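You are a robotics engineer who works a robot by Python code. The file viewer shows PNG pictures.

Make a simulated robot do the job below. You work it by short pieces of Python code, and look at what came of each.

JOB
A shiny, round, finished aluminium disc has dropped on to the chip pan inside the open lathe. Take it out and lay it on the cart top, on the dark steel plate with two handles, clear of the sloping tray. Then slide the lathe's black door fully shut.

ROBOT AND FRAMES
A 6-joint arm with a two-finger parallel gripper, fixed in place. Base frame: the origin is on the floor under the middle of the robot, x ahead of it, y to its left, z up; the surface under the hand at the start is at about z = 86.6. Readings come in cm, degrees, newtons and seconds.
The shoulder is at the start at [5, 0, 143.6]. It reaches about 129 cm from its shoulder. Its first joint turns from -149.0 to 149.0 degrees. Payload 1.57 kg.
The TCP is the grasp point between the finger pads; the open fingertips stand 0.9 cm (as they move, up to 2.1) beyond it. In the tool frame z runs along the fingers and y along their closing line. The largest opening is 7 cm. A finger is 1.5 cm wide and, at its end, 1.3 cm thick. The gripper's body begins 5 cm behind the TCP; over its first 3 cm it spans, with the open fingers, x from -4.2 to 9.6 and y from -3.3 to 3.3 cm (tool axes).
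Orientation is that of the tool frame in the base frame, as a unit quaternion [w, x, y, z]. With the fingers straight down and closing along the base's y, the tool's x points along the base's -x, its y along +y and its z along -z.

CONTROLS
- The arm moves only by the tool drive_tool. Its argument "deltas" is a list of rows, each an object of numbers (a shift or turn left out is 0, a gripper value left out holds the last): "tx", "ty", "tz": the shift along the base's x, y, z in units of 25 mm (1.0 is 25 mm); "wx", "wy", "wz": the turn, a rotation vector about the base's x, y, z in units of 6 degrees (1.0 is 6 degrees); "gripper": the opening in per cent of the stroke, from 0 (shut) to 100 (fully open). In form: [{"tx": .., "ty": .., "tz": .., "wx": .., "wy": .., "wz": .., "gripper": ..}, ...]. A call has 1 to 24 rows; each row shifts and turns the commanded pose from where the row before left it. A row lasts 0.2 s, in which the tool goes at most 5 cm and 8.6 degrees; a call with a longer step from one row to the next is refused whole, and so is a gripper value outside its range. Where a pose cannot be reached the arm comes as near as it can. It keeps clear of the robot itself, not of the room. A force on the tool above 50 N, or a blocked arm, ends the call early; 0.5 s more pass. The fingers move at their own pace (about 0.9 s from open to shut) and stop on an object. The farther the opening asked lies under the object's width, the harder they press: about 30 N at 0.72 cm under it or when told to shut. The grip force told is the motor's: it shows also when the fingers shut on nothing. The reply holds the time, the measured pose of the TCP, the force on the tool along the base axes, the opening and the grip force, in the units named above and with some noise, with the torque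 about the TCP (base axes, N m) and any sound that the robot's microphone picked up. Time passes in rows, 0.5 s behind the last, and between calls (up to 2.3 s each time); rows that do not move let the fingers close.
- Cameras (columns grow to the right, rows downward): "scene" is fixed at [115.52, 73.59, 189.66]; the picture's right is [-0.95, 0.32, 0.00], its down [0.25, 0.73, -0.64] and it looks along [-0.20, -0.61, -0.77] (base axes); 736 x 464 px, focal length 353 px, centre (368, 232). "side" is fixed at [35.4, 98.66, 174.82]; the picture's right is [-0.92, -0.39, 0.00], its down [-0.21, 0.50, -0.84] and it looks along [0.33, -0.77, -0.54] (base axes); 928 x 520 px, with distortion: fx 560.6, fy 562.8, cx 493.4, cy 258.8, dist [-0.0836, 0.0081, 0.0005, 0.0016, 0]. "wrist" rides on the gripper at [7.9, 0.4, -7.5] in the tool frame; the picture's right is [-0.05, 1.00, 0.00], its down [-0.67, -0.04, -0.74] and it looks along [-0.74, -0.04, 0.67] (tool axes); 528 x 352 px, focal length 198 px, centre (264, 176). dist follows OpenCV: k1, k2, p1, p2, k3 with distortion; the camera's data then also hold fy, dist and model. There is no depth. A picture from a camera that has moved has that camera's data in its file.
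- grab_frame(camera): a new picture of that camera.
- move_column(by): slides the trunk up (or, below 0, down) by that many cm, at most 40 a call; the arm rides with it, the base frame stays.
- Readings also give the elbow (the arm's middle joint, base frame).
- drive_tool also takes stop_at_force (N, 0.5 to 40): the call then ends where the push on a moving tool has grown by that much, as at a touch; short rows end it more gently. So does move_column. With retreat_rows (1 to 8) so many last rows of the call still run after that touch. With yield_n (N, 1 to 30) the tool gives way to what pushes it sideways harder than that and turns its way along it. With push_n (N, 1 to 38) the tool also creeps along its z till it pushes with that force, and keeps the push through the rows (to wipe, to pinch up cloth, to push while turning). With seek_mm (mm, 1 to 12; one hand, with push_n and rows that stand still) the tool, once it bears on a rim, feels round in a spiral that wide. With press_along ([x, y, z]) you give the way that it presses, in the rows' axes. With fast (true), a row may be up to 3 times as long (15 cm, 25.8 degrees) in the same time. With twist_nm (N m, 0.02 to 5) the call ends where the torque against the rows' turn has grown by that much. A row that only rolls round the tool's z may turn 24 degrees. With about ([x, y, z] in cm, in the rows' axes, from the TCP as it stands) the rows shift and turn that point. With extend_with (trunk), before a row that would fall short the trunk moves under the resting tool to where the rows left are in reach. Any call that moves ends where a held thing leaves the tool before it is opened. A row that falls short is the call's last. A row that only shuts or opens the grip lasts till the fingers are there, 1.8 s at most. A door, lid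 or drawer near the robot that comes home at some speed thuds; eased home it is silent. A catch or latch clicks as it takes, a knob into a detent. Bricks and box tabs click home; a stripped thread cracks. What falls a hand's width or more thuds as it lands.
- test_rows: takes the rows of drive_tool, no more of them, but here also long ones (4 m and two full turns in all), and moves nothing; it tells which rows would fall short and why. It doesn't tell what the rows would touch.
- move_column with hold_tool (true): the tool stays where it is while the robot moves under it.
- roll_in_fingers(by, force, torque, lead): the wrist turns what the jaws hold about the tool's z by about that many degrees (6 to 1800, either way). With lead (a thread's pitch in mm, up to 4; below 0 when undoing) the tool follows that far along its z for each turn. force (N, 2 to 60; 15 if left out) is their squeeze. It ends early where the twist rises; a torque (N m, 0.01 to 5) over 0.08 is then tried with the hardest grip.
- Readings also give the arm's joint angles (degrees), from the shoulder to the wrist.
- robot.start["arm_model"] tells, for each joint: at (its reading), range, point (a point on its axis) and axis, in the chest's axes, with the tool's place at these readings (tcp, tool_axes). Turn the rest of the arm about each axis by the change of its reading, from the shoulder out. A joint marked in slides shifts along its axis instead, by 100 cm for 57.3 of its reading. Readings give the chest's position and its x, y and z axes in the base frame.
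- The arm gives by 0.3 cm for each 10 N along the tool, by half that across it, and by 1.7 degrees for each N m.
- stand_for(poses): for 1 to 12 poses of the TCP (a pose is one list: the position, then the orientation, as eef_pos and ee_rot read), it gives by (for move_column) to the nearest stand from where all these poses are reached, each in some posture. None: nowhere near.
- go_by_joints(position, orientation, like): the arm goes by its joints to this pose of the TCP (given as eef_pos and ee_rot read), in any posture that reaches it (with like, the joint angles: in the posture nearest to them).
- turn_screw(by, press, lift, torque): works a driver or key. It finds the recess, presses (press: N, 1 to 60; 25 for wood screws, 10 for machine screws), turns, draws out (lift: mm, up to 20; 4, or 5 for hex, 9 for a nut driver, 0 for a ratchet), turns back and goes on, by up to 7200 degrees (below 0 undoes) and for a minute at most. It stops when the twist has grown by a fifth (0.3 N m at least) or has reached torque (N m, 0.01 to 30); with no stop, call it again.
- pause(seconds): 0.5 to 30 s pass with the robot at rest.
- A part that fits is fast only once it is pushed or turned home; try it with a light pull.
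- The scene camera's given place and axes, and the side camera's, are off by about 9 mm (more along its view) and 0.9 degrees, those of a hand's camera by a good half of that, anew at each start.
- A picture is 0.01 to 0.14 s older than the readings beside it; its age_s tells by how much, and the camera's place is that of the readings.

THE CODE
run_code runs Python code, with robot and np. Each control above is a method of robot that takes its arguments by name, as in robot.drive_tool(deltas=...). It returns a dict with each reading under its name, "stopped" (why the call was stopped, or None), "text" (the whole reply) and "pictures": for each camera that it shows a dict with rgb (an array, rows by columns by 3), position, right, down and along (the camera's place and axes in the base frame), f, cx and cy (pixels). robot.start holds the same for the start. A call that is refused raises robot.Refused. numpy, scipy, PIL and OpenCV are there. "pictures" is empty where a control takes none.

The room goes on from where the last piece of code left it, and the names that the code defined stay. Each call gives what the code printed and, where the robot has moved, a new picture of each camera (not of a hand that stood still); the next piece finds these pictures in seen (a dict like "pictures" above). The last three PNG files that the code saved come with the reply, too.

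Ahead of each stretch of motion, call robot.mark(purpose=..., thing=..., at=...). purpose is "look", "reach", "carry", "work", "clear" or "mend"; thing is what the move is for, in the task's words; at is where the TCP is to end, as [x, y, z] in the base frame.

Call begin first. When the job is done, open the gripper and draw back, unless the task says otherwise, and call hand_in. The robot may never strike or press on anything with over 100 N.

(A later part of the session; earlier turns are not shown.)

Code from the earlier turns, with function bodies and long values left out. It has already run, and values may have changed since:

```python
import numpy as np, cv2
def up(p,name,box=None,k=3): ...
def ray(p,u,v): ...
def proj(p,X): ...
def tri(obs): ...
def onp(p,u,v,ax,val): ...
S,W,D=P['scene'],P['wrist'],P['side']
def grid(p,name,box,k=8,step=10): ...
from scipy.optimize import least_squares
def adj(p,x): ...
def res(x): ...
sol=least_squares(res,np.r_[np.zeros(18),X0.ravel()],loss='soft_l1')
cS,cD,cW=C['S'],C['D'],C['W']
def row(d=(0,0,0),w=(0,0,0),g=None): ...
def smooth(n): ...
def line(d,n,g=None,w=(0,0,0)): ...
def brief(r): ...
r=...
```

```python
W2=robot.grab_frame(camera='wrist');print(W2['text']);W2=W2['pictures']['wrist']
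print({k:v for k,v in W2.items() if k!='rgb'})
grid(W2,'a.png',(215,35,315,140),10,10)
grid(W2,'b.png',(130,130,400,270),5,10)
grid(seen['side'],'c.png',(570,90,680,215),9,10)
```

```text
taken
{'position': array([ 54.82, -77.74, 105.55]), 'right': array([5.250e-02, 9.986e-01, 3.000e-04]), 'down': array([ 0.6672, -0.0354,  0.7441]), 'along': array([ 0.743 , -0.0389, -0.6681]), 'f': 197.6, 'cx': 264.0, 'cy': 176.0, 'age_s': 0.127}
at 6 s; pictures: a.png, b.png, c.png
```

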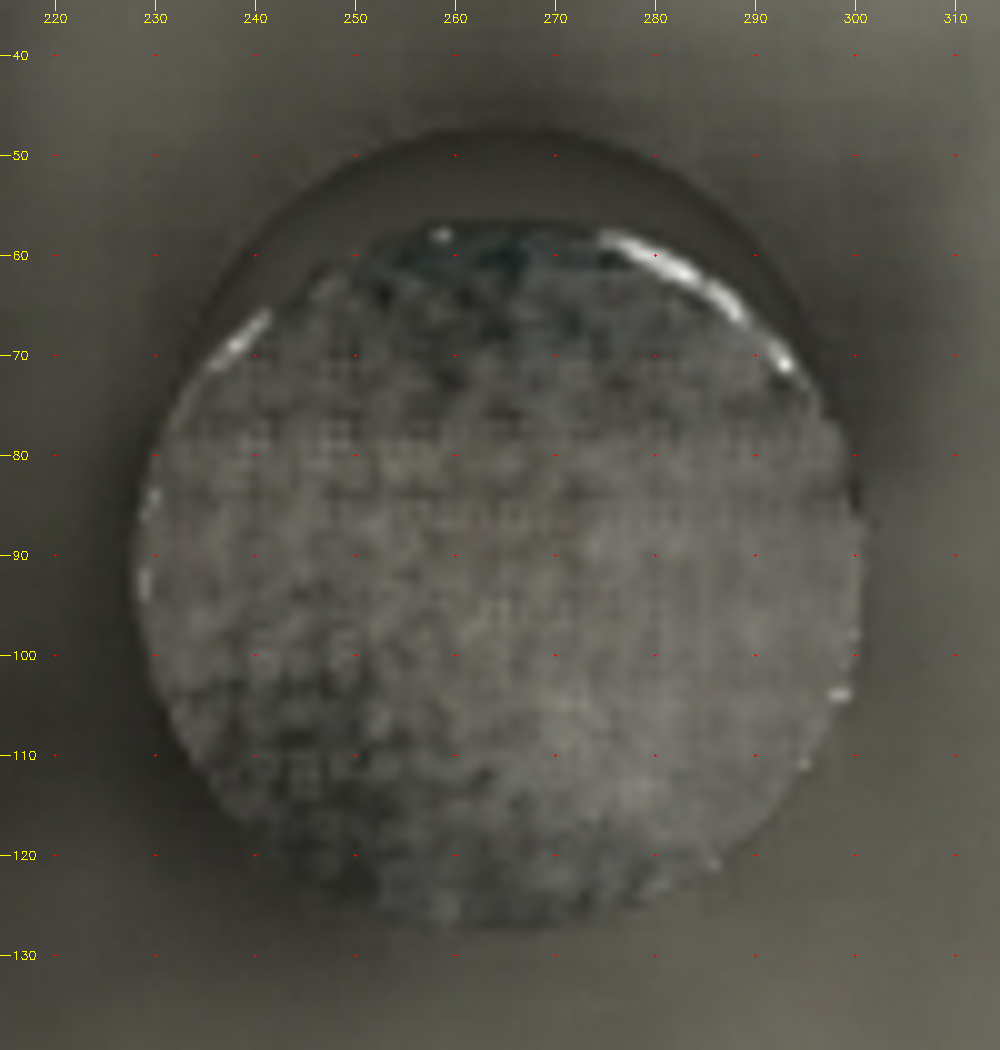

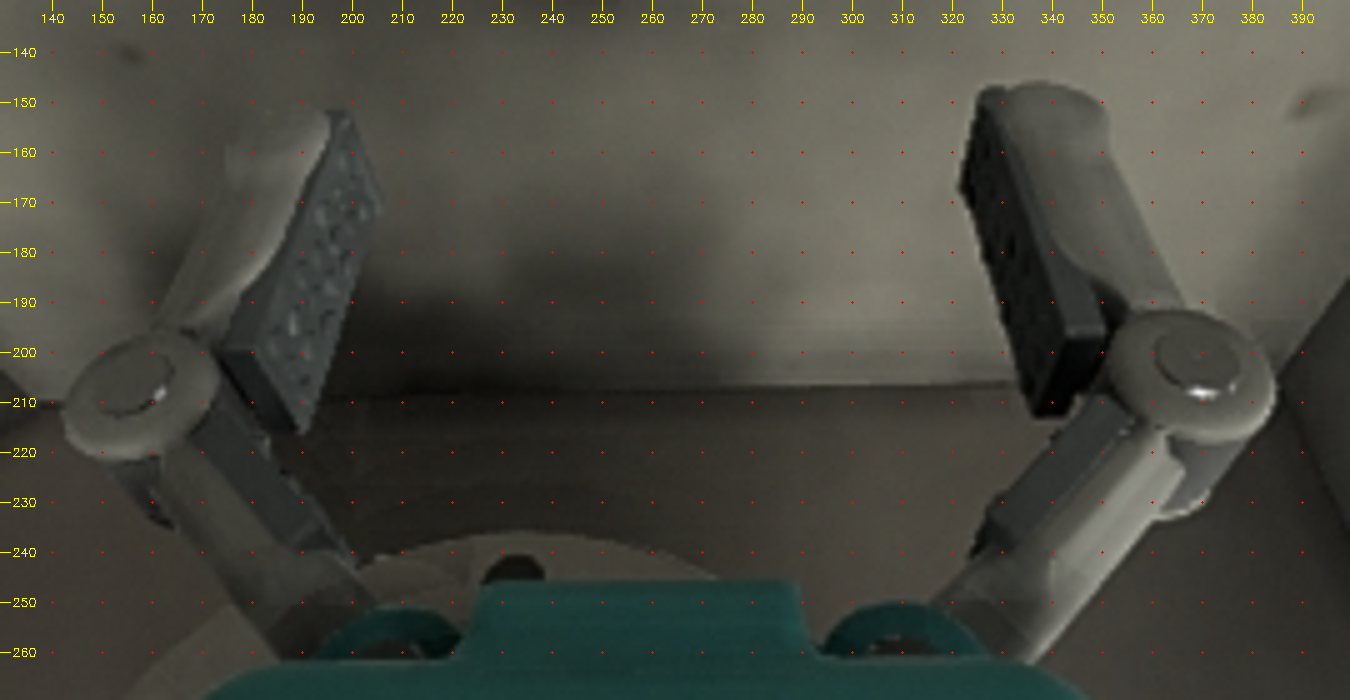

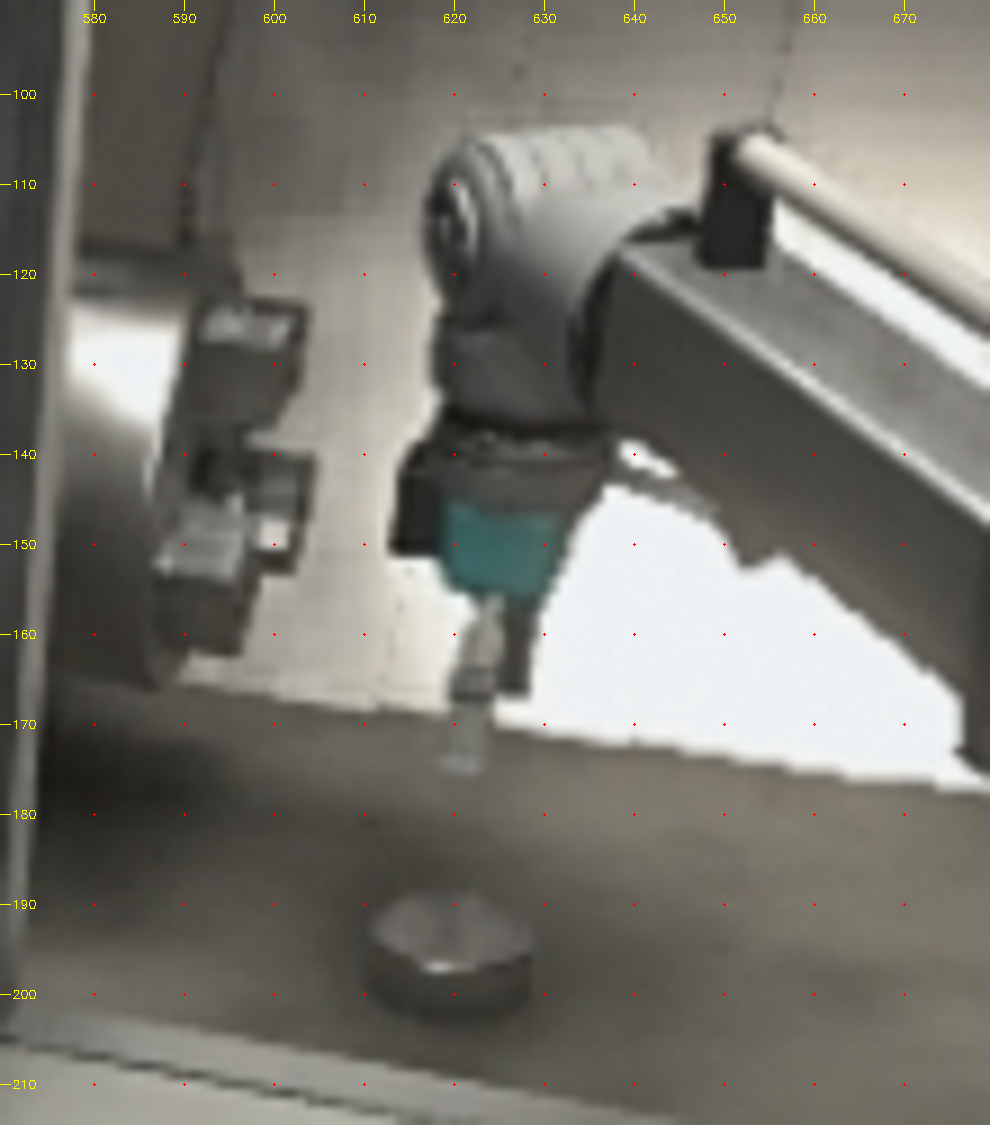

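```python
rim=[(228.2,92),(229.3,83),(235.5,70.5),(241,65.3),(258.8,57),(266,56.5),(276,57.7),(283,61),(289,65.5),(293.7,70.7),(298.7,79),(301,90),(299.3,104),(295.4,111.3),(286.3,121.3),(277,125.7),(266,127.5),(255,126.3),(231,105),(237,115.5)]
bot=[(265,47.2),(255,48.5),(246,52.5),(240,57.5),(275,48.5),(283,52.3),(290,58.5)]
def circ(pts):
    pts=np.array(pts)[:,:2]
    f=least_squares(lambda x:np.linalg.norm(pts-x[:2],axis=1)-x[2],[*pts.mean(0),3]);return f.x.round(2),f.fun.std().round(3)
W2c=adj(W2,sol.x[12:18])
for cam in (W2,W2c):
    for z in(88.3,88.6,88.9): print(z,circ([onp(cam,*uv,2,z) for uv in rim]))
    print('bot',circ([onp(cam,*uv,2,86.6) for uv in bot]))
    tcp=np.array([62.84,-78.15,97.95])
    for uv,y in [((199,151.5),-3.48),((206,170.5),-3.48),((325.5,148),3.48),((321.5,167.5),3.48),((180.7,199.7),-3.48),((190.7,216),-3.48),((342.3,197),3.48),((336,213),3.48)]:
        print(uv,(onp(cam,*uv,1,tcp[1]+y)-tcp).round(2))
print(tri([(W,191.2,108.3),(W2,*proj(W2,[*circ([onp(W2,*uv,2,88.6) for uv in rim])[0][:2],88.6]))]))
```

```text
88.3 (array([ 63.33, -78.11,   3.27]), np.float64(0.019))
88.6 (array([ 63.18, -78.11,   3.22]), np.float64(0.018))
88.9 (array([ 63.03, -78.1 ,   3.16]), np.float64(0.019))
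bot (array([ 63.14, -78.12,   3.27]), np.float64(0.007))
(199, 151.5) [-1.13 -3.48 -0.55]
(206, 170.5) [ 0.31 -3.48 -0.5 ]
(325.5, 148) [-0.65  3.48 -0.97]
(321.5, 167.5) [ 0.83  3.48 -0.89]
(180.7, 199.7) [-1.31 -3.48  2.75]
(190.7, 216) [ 0.   -3.48  2.77]
(342.3, 197) [-0.76  3.48  2.48]
(336, 213) [0.53 3.48 2.5 ]
88.3 (array([ 63.45, -78.27,   3.27]), np.float64(0.018))
88.6 (array([ 63.3 , -78.26,   3.22]), np.float64(0.016))
88.9 (array([ 63.15, -78.26,   3.16]), np.float64(0.017))
bot (array([ 63.24, -78.28,   3.25]), np.float64(0.01))
(199, 151.5) [-1.14 -3.48 -0.33]
(206, 170.5) [ 0.27 -3.48 -0.28]
(325.5, 148) [-0.31  3.48 -1.24]
(321.5, 167.5) [ 1.2   3.48 -1.14]
(180.7, 199.7) [-1.27 -3.48  2.87]
(190.7, 216) [ 0.02 -3.48  2.88]
(342.3, 197) [-0.49  3.48  2.37]
(336, 213) [0.82 3.48 2.39]
(array([ 63.44, -78.15,  87.67]), [0.18, 0.18])
at 6 s; pictures: none, as the robot has not moved
```

```python
r=robot.move_column(by=-7.2);print(r['text'])
g=robot.grab_frame(camera='wrist');W3=g['pictures']['wrist'];print(W3['position'])
grid(W3,'a.png',(170,70,360,240),6,10)
```

```text
time_s: 7.1
eef_pos: [62.79, -78.12, 90.8]
ee_rot: [0.0, 0.0, 1.0, 0.001]
wrist_force: [0.4, -0.3, 0.6]
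wrist_torque: [-0.01, -0.02, -0.01]
finger_gap: 6.96
gripper_force: 0.0
joint angles: [53.5, 0.0, 14.1, 14.1, 0.0, -90.0, -53.5]
elbow: [56.99, -70.1, 109.34]
trunk travel left (down, up): [-58.9, 38.1]
chest position: [-0.03, 0.04, 109.48]
chest axes: [[1.0, 0.0, 0.0], [0.0, 1.0, 0.0], [0.0, 0.0, 1.0]]
[ 54.82 -77.72  98.36]
at 7 s; pictures: scene, wrist, side, a.png
```

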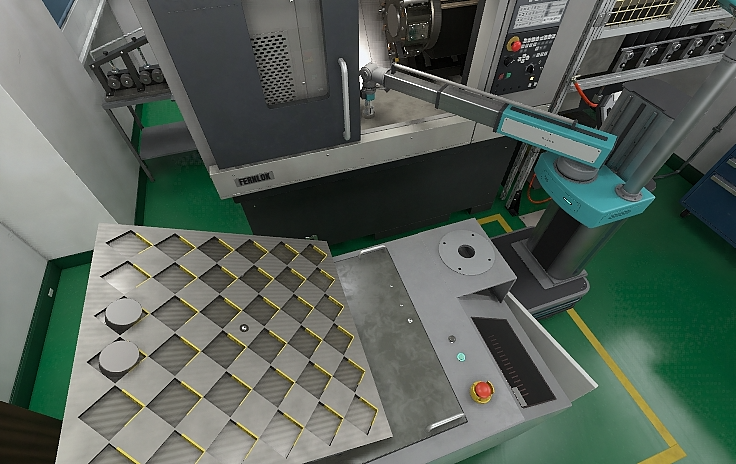

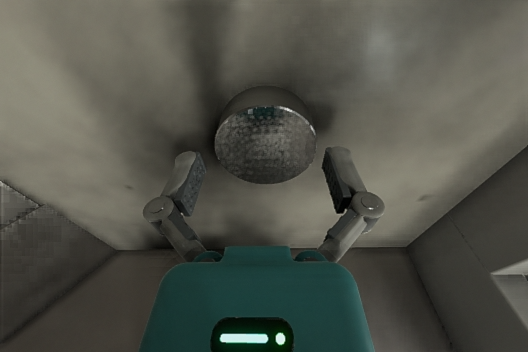

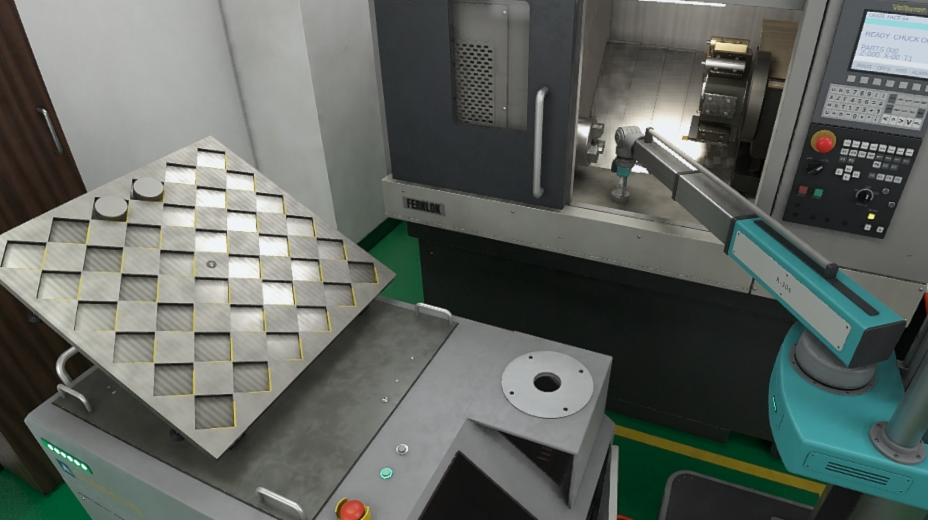

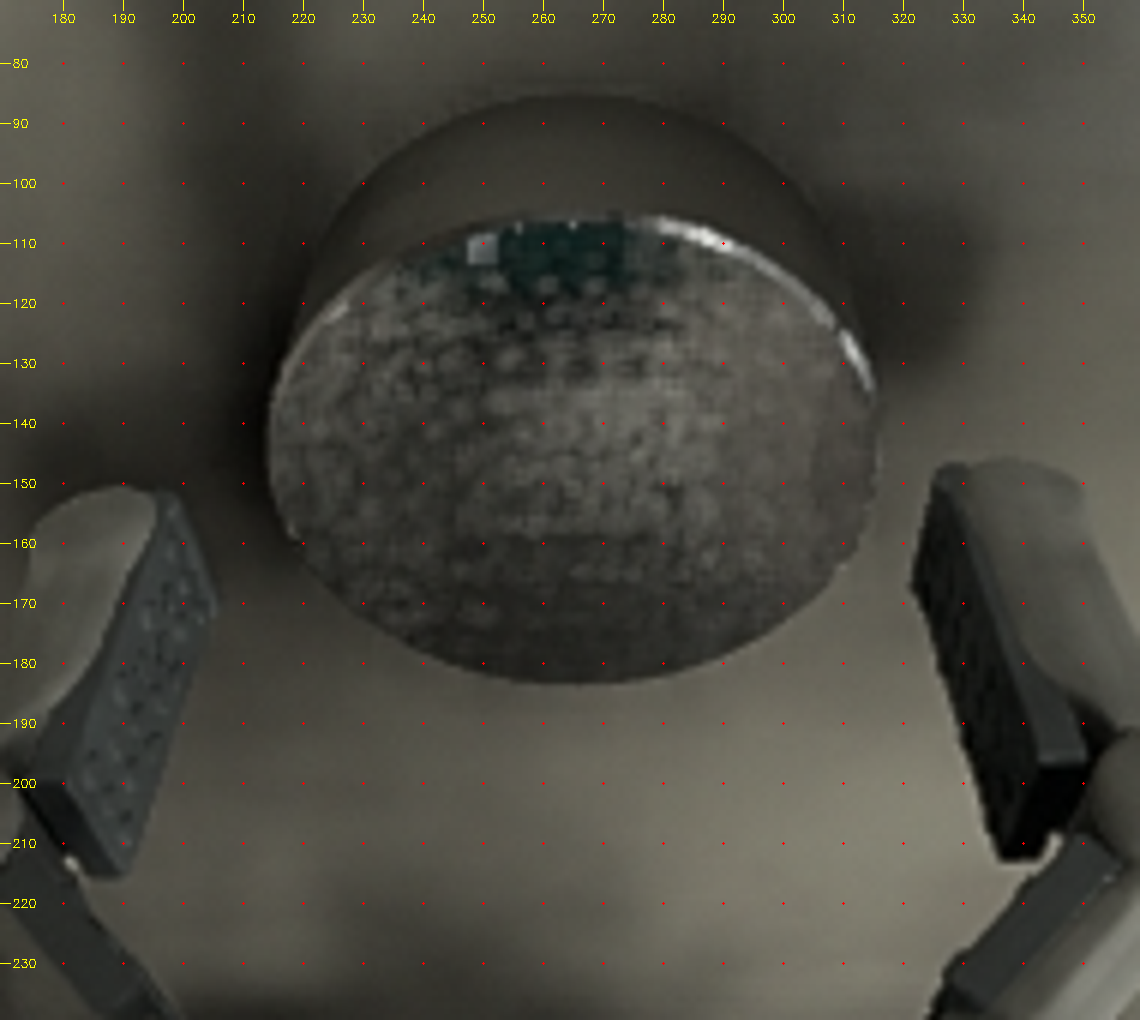

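```python
rim3=[(214.2,143),(216,132),(221,124.5),(227,118.5),(240,110.7),(256,106.3),(265,105.5),(280,106),(289,108.5),(300,114.5),(308,121.8),(312.5,127),(315.3,134),(316.3,144),(314.3,156),(309,165),(300,173.3),(290,178.7),(280,182),(266,183.6),(250,181.8),(240,178),(230,172),(218,159)]
bot3=[(265,85.2),(250,87),(240,91),(230,99),(280,86.6),(290,91),(300,98.5)]
for z in(88.3,88.6,88.9): print(z,circ([onp(W3,*uv,2,z) for uv in rim3]))
for z in(86.3,86.6,86.9):print('bot',z,circ([onp(W3,*uv,2,z) for uv in bot3]))
tcp=np.array([62.79,-78.12,90.8])
for uv in [(199,151.5),(205.7,170.5),(325.3,148),(321.5,167.5)]:
    print(uv,onp(W3,*uv,2,tcp[2]-.9),onp(W3,*uv,2,tcp[2]-.75))
```

```text
88.3 (array([ 63.6 , -78.06,   3.36]), np.float64(0.027))
88.6 (array([ 63.34, -78.05,   3.27]), np.float64(0.026))
88.9 (array([ 63.08, -78.04,   3.16]), np.float64(0.025))
bot 86.3 (array([ 63.33, -78.08,   3.3 ]), np.float64(0.013))
bot 86.6 (array([ 63.11, -78.07,   3.21]), np.float64(0.011))
bot 86.9 (array([ 62.91, -78.06,   3.13]), np.float64(0.012))
(199, 151.5) [ 62.   -81.76  89.9 ] [ 61.88 -81.69  90.05]
(205.7, 170.5) [ 63.56 -81.81  89.9 ] [ 63.41 -81.73  90.05]
(325.3, 148) [ 62.11 -74.69  89.9 ] [ 61.98 -74.75  90.05]
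(321.5, 167.5) [ 63.67 -74.65  89.9 ] [ 63.51 -74.7   90.05]
at 7 s; pictures: none, as the robot has not moved
```

```python
r=robot.drive_tool(deltas=[row((.36,.15,0),g=100)]);brief(r)
r=robot.move_column(by=-2.7,stop_at_force=6);brief(r)
if r['stopped'] is None:
    r=robot.drive_tool(deltas=[row(g=75)]);print(r['text'])
```

```text
{'stopped': None, 'time_s': 7.7, 'eef_pos': [63.4, -77.99, 90.82], 'ee_rot': [0.0, 0.0, 1.0, 0.001], 'wrist_force': [0.0, -0.2, 0.7], 'wrist_torque': [-0.02, 0.01, -0.03], 'finger_gap': 6.96, 'gripper_force': 0.0, 'joint angles': [53.2, 0.0, 14.1, 14.1, 0.0, -90.0, -53.2]}
{'stopped': None, 'time_s': 10.1, 'eef_pos': [63.23, -77.86, 87.93], 'ee_rot': [0.0, 0.0, 1.0, 0.001], 'wrist_force': [0.3, -0.5, 0.0], 'wrist_torque': [-0.01, -0.04, 0.01], 'finger_gap': 6.96, 'gripper_force': 0.0, 'joint angles': [53.2, 0.0, 14.1, 14.1, 0.0, -90.0, -53.2]}
time_s: 10.8
eef_pos: [63.23, -77.86, 87.96]
ee_rot: [0.0, 0.0, 1.0, 0.001]
wrist_force: [0.7, -1.2, 2.7]
mean force: [0.28, -0.46, 0.99]
wrist_torque: [0.01, -0.01, 0.0]
finger_gap: 6.41
gripper_force: 30.3
joint angles: [53.2, 0.0, 14.1, 14.1, 0.0, -90.0, -53.2]
elbow: [57.52, -70.08, 106.65]
joints allow a turn about the tool's z of: [220.0, -110.0]
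trunk travel left (down, up): [-56.2, 40.8]
chest position: [0.09, -0.01, 106.68]
chest axes: [[1.0, 0.0, 0.0], [0.0, 1.0, -0.0001], [0.0, 0.0001, 1.0]]
at 11 s; pictures: scene, wrist, side
```

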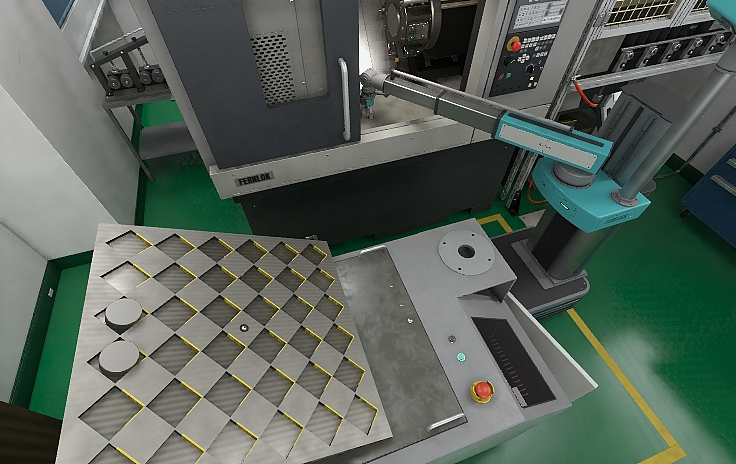

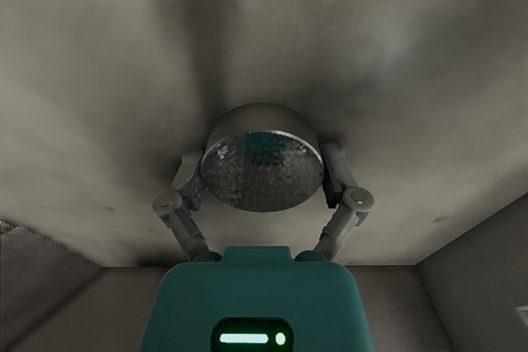

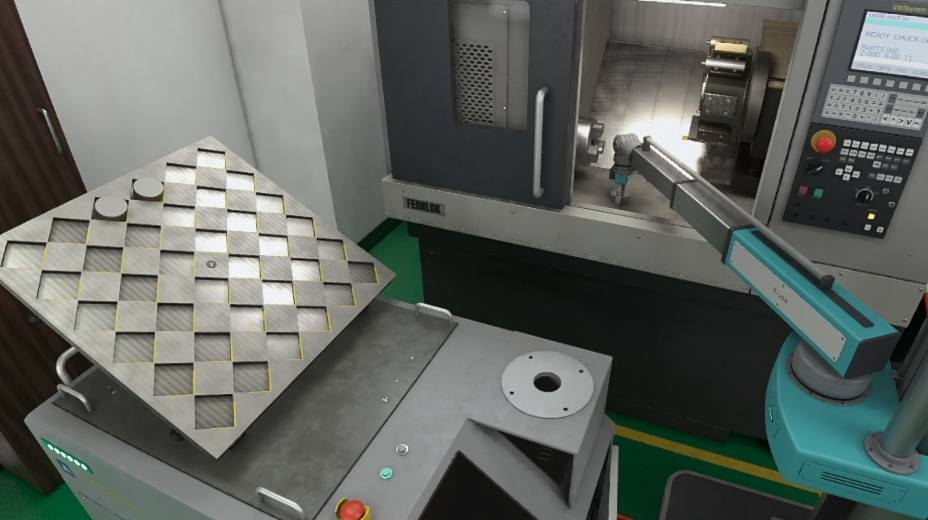

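```python
robot.mark(purpose='carry',thing='aluminium disc to the dark steel plate on the cart',at=[95.3,21.5,89.6])
r=robot.move_column(by=10.5);brief(r)
p=np.array(r['eef_pos'])[:2]
cp=np.array([p,(60,-38),(78,-10),(95.3,21.5)])
t=np.linspace(0,1,400)[:,None]
B=(1-t)**3*cp[0]+3*t*(1-t)**2*cp[1]+3*t*t*(1-t)*cp[2]+t**3*cp[3]
L=np.r_[0,np.cumsum(np.linalg.norm(np.diff(B,axis=0),axis=1))]
wgt=np.array([.4,.75]+[1]*20+[.75,.4]);sL=np.r_[0,np.cumsum(wgt)]/wgt.sum()*L[-1]
Q=np.c_[np.interp(sL,L,B[:,0]),np.interp(sL,L,B[:,1])]
rows=[row((*d,0)) for d in np.diff(Q,axis=0)]
print(L[-1],np.linalg.norm(np.diff(Q,axis=0),axis=1).max(),Q.round(0).tolist())
tr=robot.test_rows(deltas=rows)['text'];print(tr)
if r['stopped'] is None and r['finger_gap']>6.2 and 'every row' in tr:
    r=robot.drive_tool(deltas=rows);print(r['text'])
```

```text
{'stopped': None, 'time_s': 12.6, 'eef_pos': [63.23, -77.97, 98.59], 'ee_rot': [0.0, 0.0, 1.0, 0.001], 'wrist_force': [0.5, -0.6, -2.3], 'wrist_torque': [0.02, 0.01, -0.02], 'finger_gap': 6.41, 'gripper_force': 30.3, 'joint angles': [53.2, 0.0, 14.1, 14.1, 0.0, -90.0, -53.2]}
106.35432606613789 4.769252101378418 [[63.0, -78.0], [63.0, -76.0], [63.0, -72.0], [63.0, -68.0], [63.0, -63.0], [63.0, -58.0], [64.0, -53.0], [65.0, -49.0], [66.0, -44.0], [67.0, -39.0], [68.0, -35.0], [70.0, -30.0], [71.0, -26.0], [73.0, -21.0], [75.0, -17.0], [77.0, -13.0], [79.0, -8.0], [81.0, -4.0], [83.0, -0.0], [86.0, 4.0], [88.0, 8.0], [90.0, 13.0], [93.0, 17.0], [94.0, 20.0], [95.0, 21.0]]
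would fall short: row 14 (row 14: the arm can't take that pose from this posture; short by 1.2 cm and 0.0 degrees; another posture of the arm reaches the last pose; with extend_with the robot looks for a place from which the rows are in reach)
at 13 s; pictures: scene, wrist, side
```

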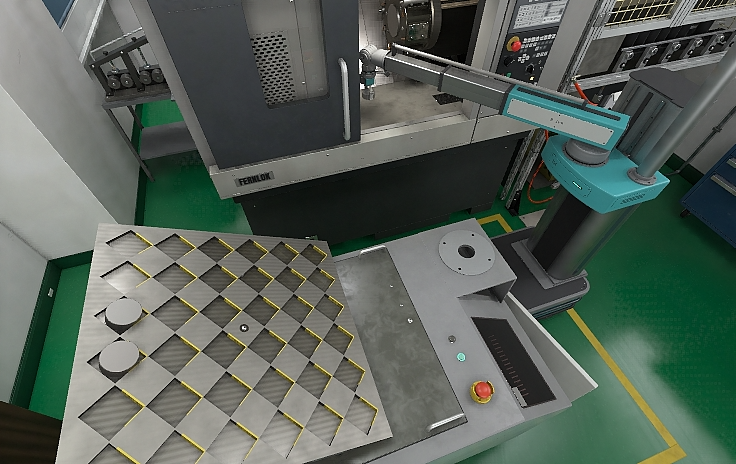

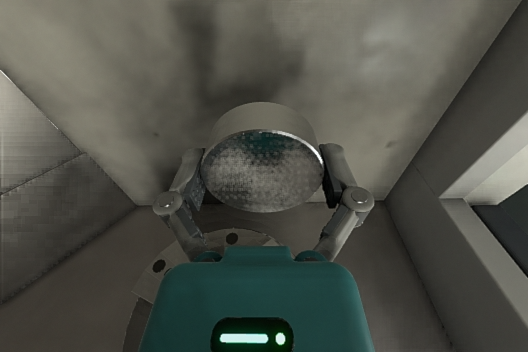

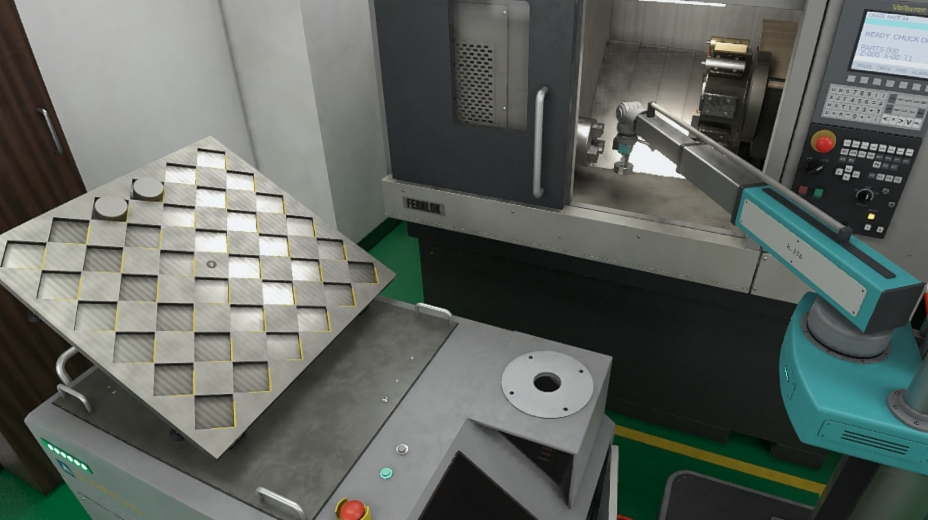

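```python
def bez(cp,wgt):
    cp=np.array(cp,float);t=np.linspace(0,1,400)[:,None]
    B=(1-t)**3*cp[0]+3*t*(1-t)**2*cp[1]+3*t*t*(1-t)*cp[2]+t**3*cp[3]
    L=np.r_[0,np.cumsum(np.linalg.norm(np.diff(B,axis=0),axis=1))]
    sL=np.r_[0,np.cumsum(wgt)]/np.sum(wgt)*L[-1]
    return np.stack([np.interp(sL,L,B[:,i]) for i in range(B.shape[1])],1)
def rr(Q): return [row((*d,0)) for d in np.diff(Q,axis=0)]
print(robot.test_rows(deltas=rows)['text'])
print(robot.test_rows(deltas=rows[:14])['text'])
for c1,c2 in [((60,-38),(78,-10)),((61,-40),(84,-14)),((62,-42),(90,-18)),((60,-36),(72,-5)),((62,-40),(80,-10))]:
    Q=bez([p,c1,c2,(95.3,21.5)],wgt)
    print(c1,c2,np.linalg.norm(np.diff(Q,axis=0),axis=1).max().round(2),Q[5:10].round(1).tolist(),robot.test_rows(deltas=rr(Q))['text'])
```

```text
would fall short: row 14 (row 14: the arm can't take that pose from this posture; short by 1.2 cm and 0.0 degrees; another posture of the arm reaches the last pose; with extend_with the robot looks for a place from which the rows are in reach)
would fall short: row 14 (row 14: the arm can't take that pose from this posture; short by 1.2 cm and 0.0 degrees; another posture of the arm reaches the last pose; with extend_with the robot looks for a place from which the rows are in reach)
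(60, -38) (78, -10) 4.77 [[63.3, -58.2], [63.9, -53.5], [64.7, -48.8], [65.6, -44.1], [66.8, -39.5]] would fall short: row 14 (row 14: the arm can't take that pose from this posture; short by 1.2 cm and 0.0 degrees; another posture of the arm reaches the last pose; with extend_with the robot looks for a place from which the rows are in reach)
(61, -40) (84, -14) 4.73 [[64.3, -58.4], [65.2, -53.7], [66.3, -49.1], [67.6, -44.6], [69.1, -40.1]] would fall short: row 14 (row 14: the arm can't take that pose from this posture; short by 1.2 cm and 0.0 degrees; another posture of the arm reaches the last pose; with extend_with the robot looks for a place from which the rows are in reach)
(62, -42) (90, -18) 4.73 [[65.3, -58.5], [66.6, -54.0], [68.1, -49.5], [69.8, -45.1], [71.6, -40.7]] would fall short: row 14 (row 14: the arm can't take that pose from this posture; short by 1.2 cm and 0.0 degrees; another posture of the arm reaches the last pose; with extend_with the robot looks for a place from which the rows are in reach)
(60, -36) (72, -5) 4.83 [[62.9, -58.0], [63.2, -53.1], [63.6, -48.3], [64.2, -43.5], [65.0, -38.8]] would fall short: row 14 (row 14: the arm can't take that pose from this posture; short by 1.3 cm and 0.0 degrees; another posture of the arm reaches the last pose; with extend_with the robot looks for a place from which the rows are in reach)
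(62, -40) (80, -10) 4.74 [[64.3, -58.3], [65.0, -53.7], [66.0, -49.0], [67.0, -44.4], [68.3, -39.8]] would fall short: row 14 (row 14: the arm can't take that pose from this posture; short by 1.2 cm and 0.0 degrees; another posture of the arm reaches the last pose; with extend_with the robot looks for a place from which the rows are in reach)
at 13 s; pictures: scene, wrist, side
```

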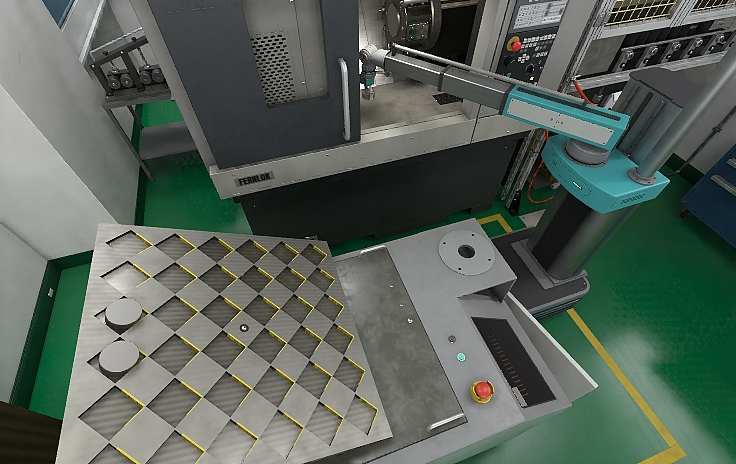

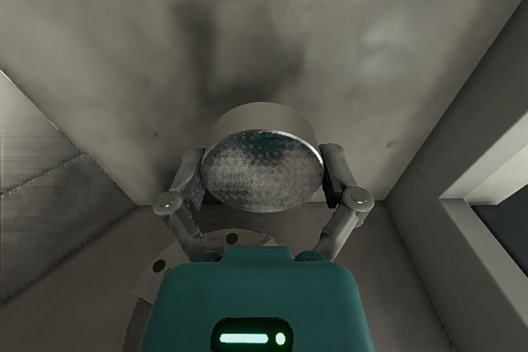

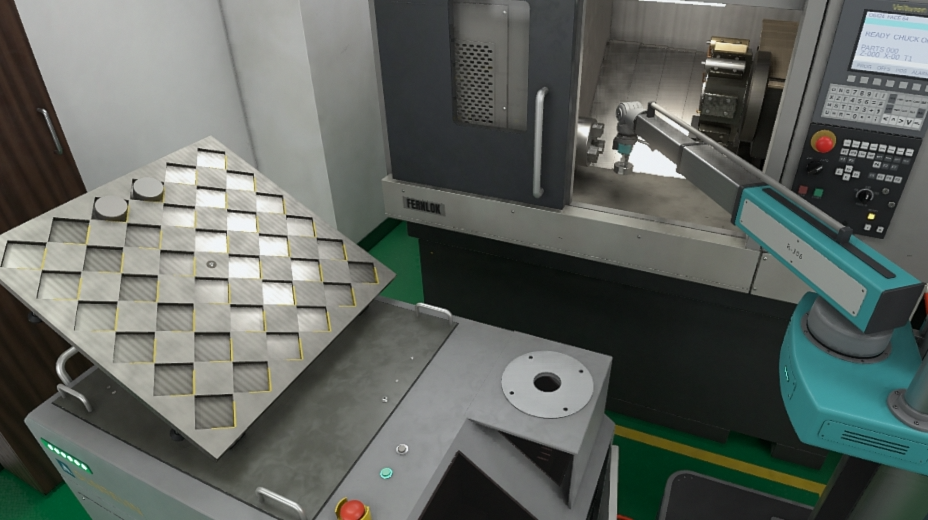

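```python
cp=[p,(60,-38),(78,-10),(95.3,21.5)]
def short(t): return t[:150]
for n in (8,12,16,20,24):
    Q=bez(cp,np.ones(n));print(n,short(robot.test_rows(deltas=rr(Q))['text']))
Q=bez(cp,wgt)
for yaw in(-20,30,66):
    print('yaw',yaw,short(robot.test_rows(deltas=[row((*d,0),(0,0,yaw/24)) for d in np.diff(Q,axis=0)])['text']))
print('small',short(robot.test_rows(deltas=[row((0,1,0))]*24)['text']))
print('3cm',short(robot.test_rows(deltas=[row((0,3,0))]*24)['text']))
print('4.5cm',short(robot.test_rows(deltas=[row((0,4.5,0))]*24)['text']))
```

```text
8 would fall short: row 5, 6, 7 (row 5: the arm can't take that pose from this posture; short by 5.6 cm and 0.0 degrees; another posture of the arm reac
12 would fall short: row 7, 8, 9, 10, 11 (row 7: the arm can't take that pose from this posture; short by 1.2 cm and 0.0 degrees; another posture of the 
16 would fall short: row 8, 9, 10, 13, 14 (row 8: the arm can't take that pose from this posture; short by 2.2 cm and 0.0 degrees; another posture of the
20 would fall short: row 8, 13 (row 8: the arm can't take that pose from this posture; short by 0.9 cm and 0.0 degrees; another posture of the arm reache
24 would fall short: row 14 (row 14: the arm can't take that pose from this posture; short by 1.2 cm and 0.0 degrees; another posture of the arm reaches 
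yaw -20 would fall short: row 14 (row 14: the arm can't take that pose from this posture; short by 1.2 cm and 0.0 degrees; another posture of the arm reaches 
yaw 30 would fall short: row 14 (row 14: the arm can't take that pose from this posture; short by 1.2 cm and 0.0 degrees; another posture of the arm reaches 
yaw 66 would fall short: row 14 (row 14: the arm can't take that pose from this posture; short by 1.2 cm and 1.0 degrees; another posture of the arm reaches 
small every row is in reach
3cm would fall short: row 16 (row 16: the arm can't take that pose from this posture; short by 1.9 cm and 0.0 degrees; another posture of the arm reaches 
4.5cm would fall short: row 14 (row 14: the arm can't take that pose from this posture; short by 1.2 cm and 0.0 degrees; another posture of the arm reaches
at 13 s; pictures: scene, wrist, side
```

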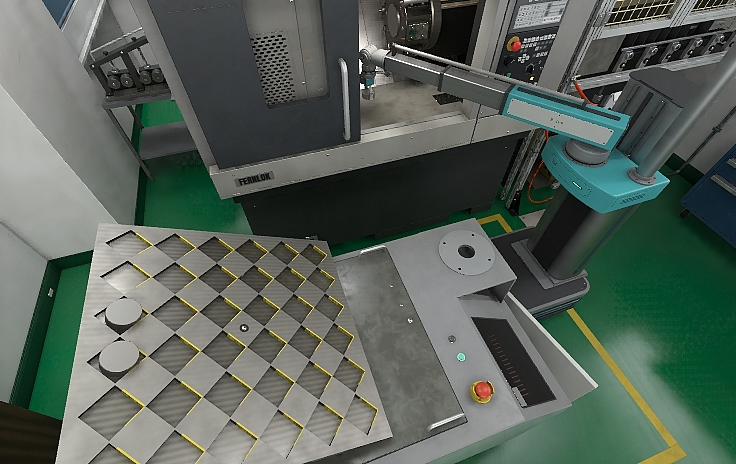

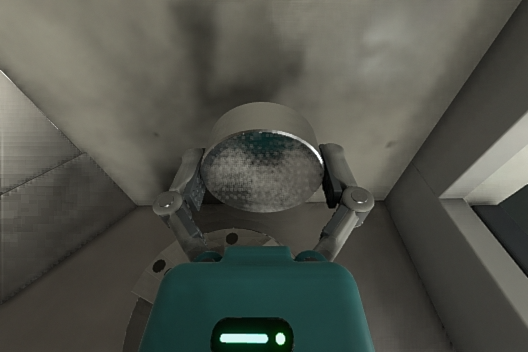

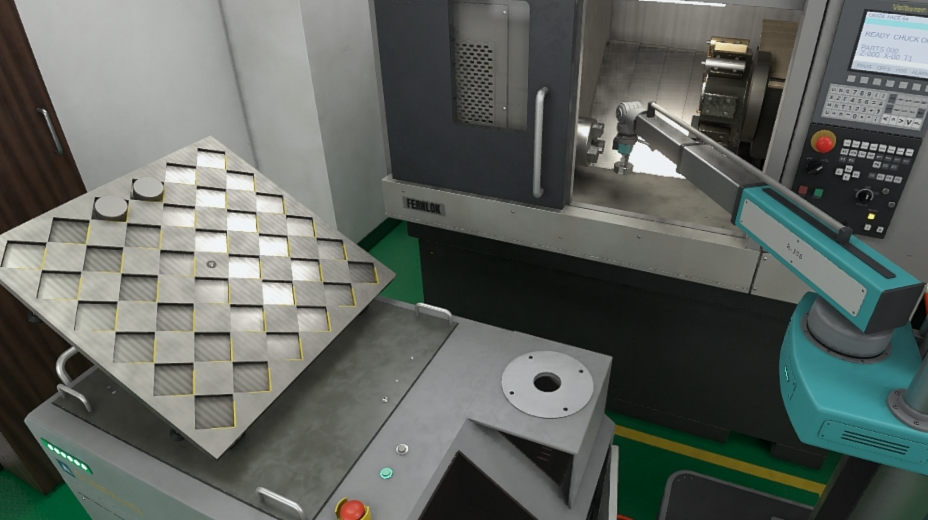

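```python
Q=bez(cp,wgt)
for dz in(-.1,-.05,-.02,-.01,.01,.02,.05,.1):
    R_=rr(Q);R_[0]['tz']=dz/2.5
    print(dz,short(robot.test_rows(deltas=R_)['text']))
```

```text
-0.1 would fall short: row 5, 13, 16, 20 (row 5: the arm can't take that pose from this posture; short by 1.2 cm and 0.0 degrees; another posture of the ar
-0.05 would fall short: row 16, 20 (row 16: the arm can't take that pose from this posture; short by 3.5 cm and 0.0 degrees; another posture of the arm reac
-0.02 would fall short: row 14 (row 14: the arm can't take that pose from this posture; short by 1.2 cm and 0.0 degrees; another posture of the arm reaches 
-0.01 would fall short: row 14 (row 14: the arm can't take that pose from this posture; short by 1.2 cm and 0.0 degrees; another posture of the arm reaches 
0.01 would fall short: row 14 (row 14: the arm can't take that pose from this posture; short by 2.4 cm and 0.0 degrees; another posture of the arm reaches 
0.02 would fall short: row 14 (row 14: the arm can't take that pose from this posture; short by 2.4 cm and 0.0 degrees; another posture of the arm reaches 
0.05 would fall short: row 14 (row 14: the arm can't take that pose from this posture; short by 2.4 cm and 0.0 degrees; another posture of the arm reaches 
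0.1 would fall short: row 14 (row 14: the arm can't take that pose from this posture; short by 4.8 cm and 0.0 degrees; another posture of the arm reaches
at 13 s; pictures: scene, wrist, side
```

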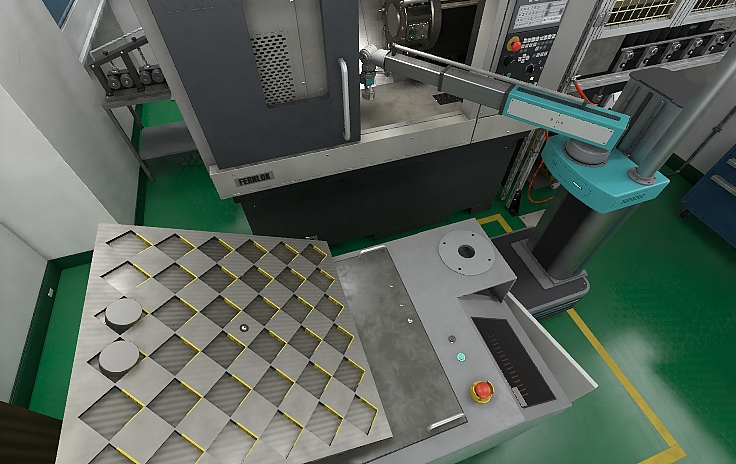

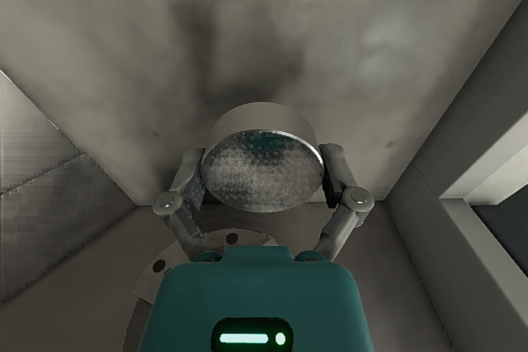

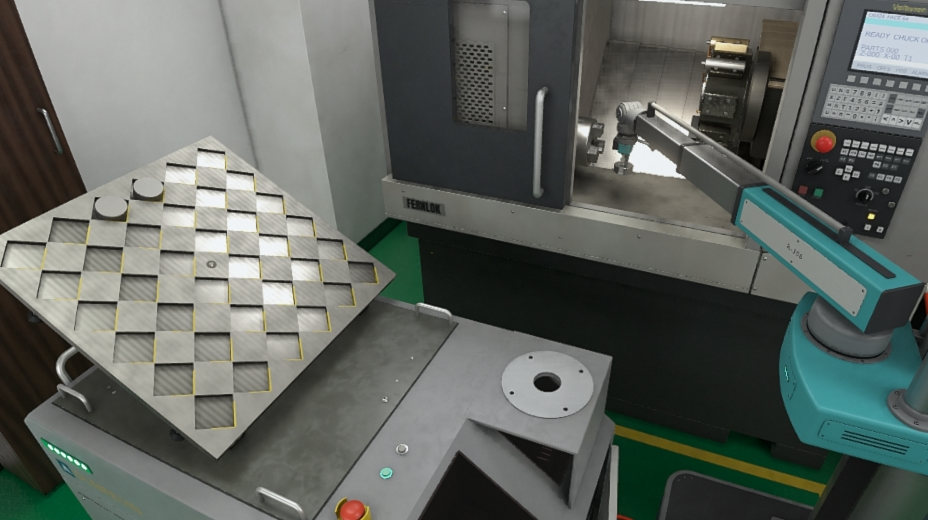

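```python
best=None
for dz0,dz1 in [(-.03,0),(-.025,0),(-.035,0),(-.02,-.02),(-.04,.02),(0,-.04),(-.01,-.03),(-.04,0),(0,-.06)]:
    R_=rr(Q)
    for q in R_: q['tz']=dz1/24/2.5
    R_[0]['tz']+=dz0/2.5
    t_=robot.test_rows(deltas=R_)['text'];print(dz0,dz1,short(t_))
    if 'every row' in t_: best=R_;break
if best is None: best=rr(Q)
r=robot.drive_tool(deltas=best);print(r['text'])
```

```text
-0.03 0 would fall short: row 14 (row 14: the arm can't take that pose from this posture; short by 1.2 cm and 0.0 degrees; another posture of the arm reaches 
-0.025 0 would fall short: row 14 (row 14: the arm can't take that pose from this posture; short by 1.2 cm and 0.0 degrees; another posture of the arm reaches 
-0.035 0 would fall short: row 16, 20 (row 16: the arm can't take that pose from this posture; short by 3.5 cm and 0.0 degrees; another posture of the arm reac
-0.02 -0.02 would fall short: row 14 (row 14: the arm can't take that pose from this posture; short by 1.2 cm and 0.0 degrees; another posture of the arm reaches 
-0.04 0.02 would fall short: row 16, 20 (row 16: the arm can't take that pose from this posture; short by 3.5 cm and 0.0 degrees; another posture of the arm reac
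0 -0.04 would fall short: row 14 (row 14: the arm can't take that pose from this posture; short by 1.2 cm and 0.0 degrees; another posture of the arm reaches 
-0.01 -0.03 would fall short: row 14 (row 14: the arm can't take that pose from this posture; short by 1.2 cm and 0.0 degrees; another posture of the arm reaches 
-0.04 0 would fall short: row 16, 20 (row 16: the arm can't take that pose from this posture; short by 3.5 cm and 0.0 degrees; another posture of the arm reac
0 -0.06 would fall short: row 14 (row 14: the arm can't take that pose from this posture; short by 1.2 cm and 0.0 degrees; another posture of the arm reaches 
time_s: 14.4
eef_pos: [64.31, -50.99, 98.63]
ee_rot: [0.0, 0.0, 1.0, 0.001]
wrist_force: [-0.4, -0.2, -2.3]
wrist_torque: [0.02, 0.0, -0.02]
finger_gap: 6.41
gripper_force: 29.8
joint angles: [40.6, 0.0, 8.7, 8.7, 0.0, -90.0, -40.6]
elbow: [56.81, -44.48, 117.21]
out of reach, approached as far as the arm can: row 7 (row 7: the arm can't take that pose from this posture; short by 2.5 cm and 0.0 degrees)
joints allow a turn about the tool's z of: [210.0, -130.0]
trunk travel left (down, up): [-66.7, 30.3]
chest position: [0.01, 0.06, 117.24]
chest axes: [[1.0, 0.0, -0.0002], [0.0, 1.0, 0.0002], [0.0002, -0.0002, 1.0]]
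at 14 s; pictures: scene, wrist, side
```

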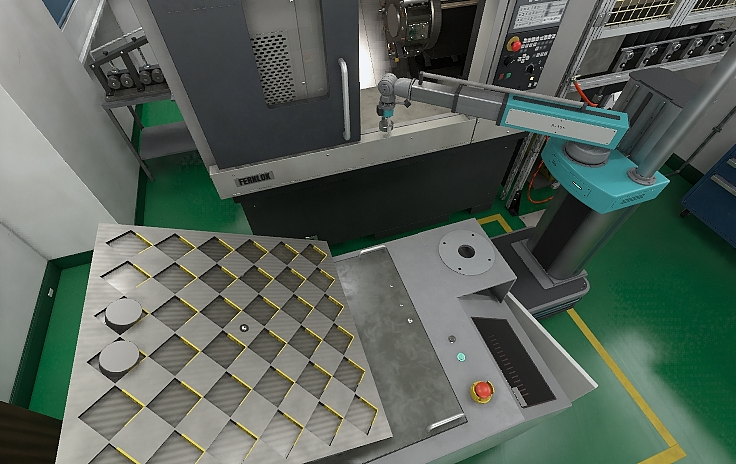

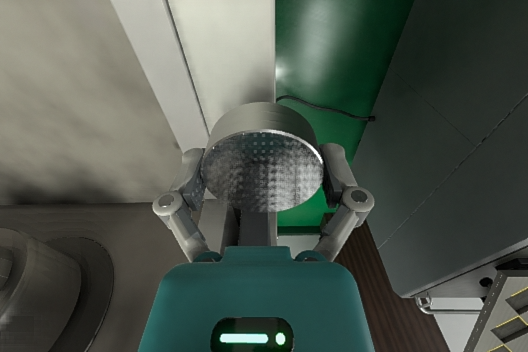

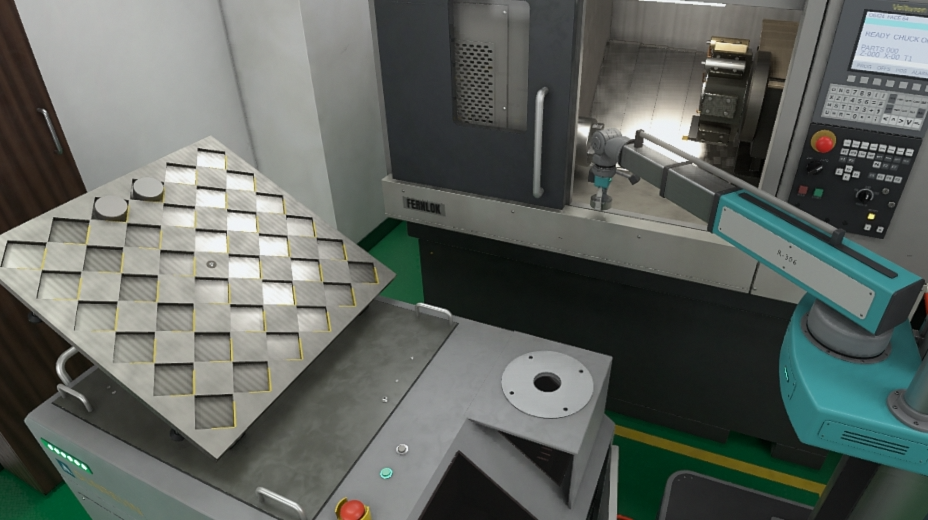

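```python
z=r['chest position'][2]-18.6
try:
    r=robot.go_by_joints(position=[95.3,21.5,98.63],orientation=[0,0,1,0],like=[-13.4,0,12.8,12.8,0,-90,13.4]);print(r['text'])
except robot.Refused as e: print('refused',e)
```

```text
time_s: 19.2
eef_pos: [95.37, 21.59, 98.58]
ee_rot: [0.0, 0.0, 1.0, 0.001]
wrist_force: [0.6, 0.3, -0.6]
wrist_torque: [0.03, -0.02, 0.05]
finger_gap: 6.41
gripper_force: 29.4
joint angles: [-13.4, 0.0, 12.9, 12.9, 0.0, -90.0, 13.4]
elbow: [85.68, 19.33, 117.47]
trunk travel left (down, up): [-66.7, 30.3]
chest position: [0.04, 0.09, 117.27]
chest axes: [[1.0, 0.0, -0.0005], [0.0, 1.0, -0.0001], [0.0005, 0.0001, 1.0]]
at 19 s; pictures: scene, wrist, side
```

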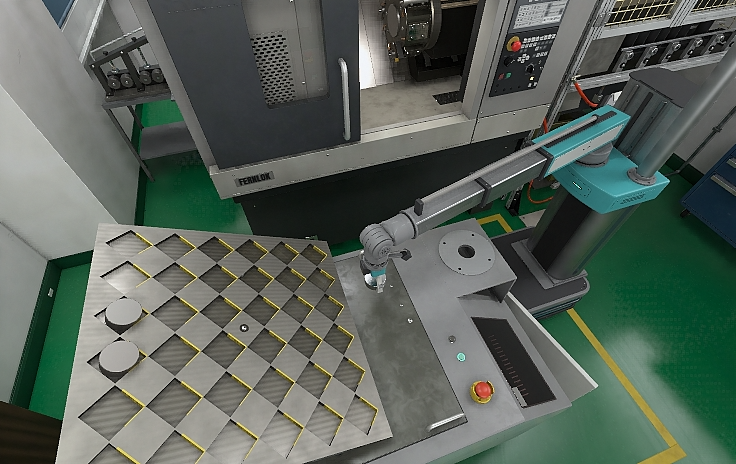

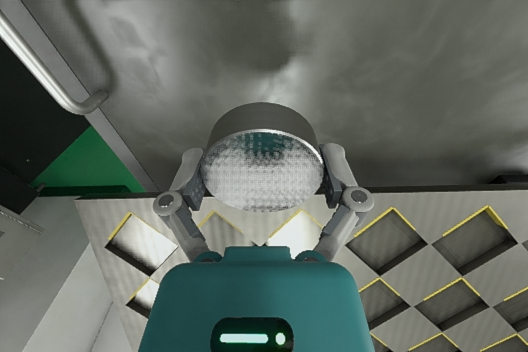

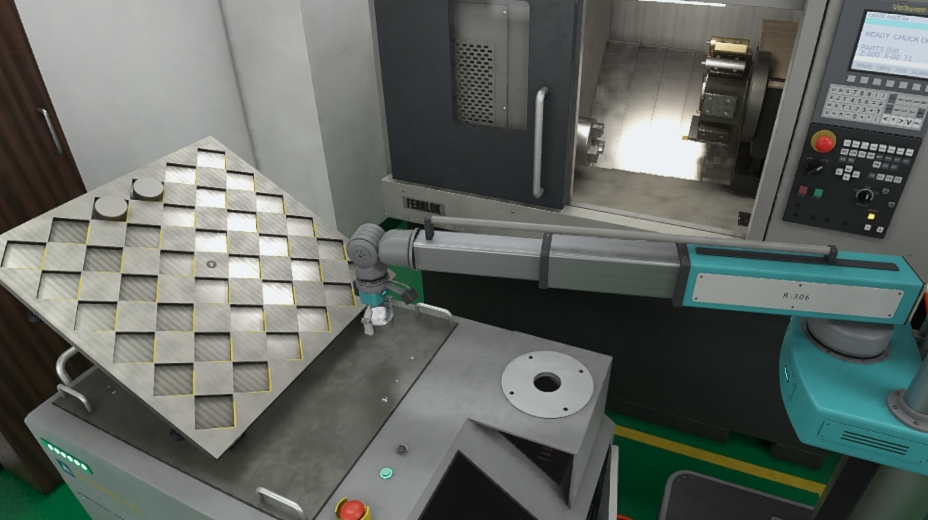

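```python
r=robot.move_column(by=-7.8);brief(r)
if r['stopped'] is None:
    r=robot.move_column(by=-2.5,stop_at_force=4);print(r['text'])
```

```text
{'stopped': None, 'time_s': 20.7, 'eef_pos': [95.26, 21.43, 90.8], 'ee_rot': [0.0, 0.0, 1.0, 0.001], 'wrist_force': [-1.1, -0.1, -1.9], 'wrist_torque': [-0.02, -0.01, 0.02], 'finger_gap': 6.41, 'gripper_force': 29.8, 'joint angles': [-13.4, 0.0, 12.8, 12.8, 0.0, -90.0, 13.4]}
time_s: 22.2
eef_pos: [95.32, 21.44, 89.9]
ee_rot: [0.0, 0.0, 1.0, 0.001]
wrist_force: [-0.9, 0.5, -2.5]
wrist_torque: [-0.01, 0.02, 0.05]
finger_gap: 6.41
gripper_force: 29.7
joint angles: [-13.4, 0.0, 12.8, 12.8, 0.0, -90.0, 13.4]
elbow: [85.65, 19.26, 108.6]
trunk travel left (down, up): [-57.9, 39.1]
chest position: [0.02, 0.01, 108.45]
chest axes: [[1.0, 0.0, 0.0001], [0.0, 1.0, 0.0], [-0.0001, 0.0, 1.0]]
stopped: the force on the tool changed by as much as was asked; the commanded pose is now the measured one
at 22 s; pictures: scene, wrist, side
```

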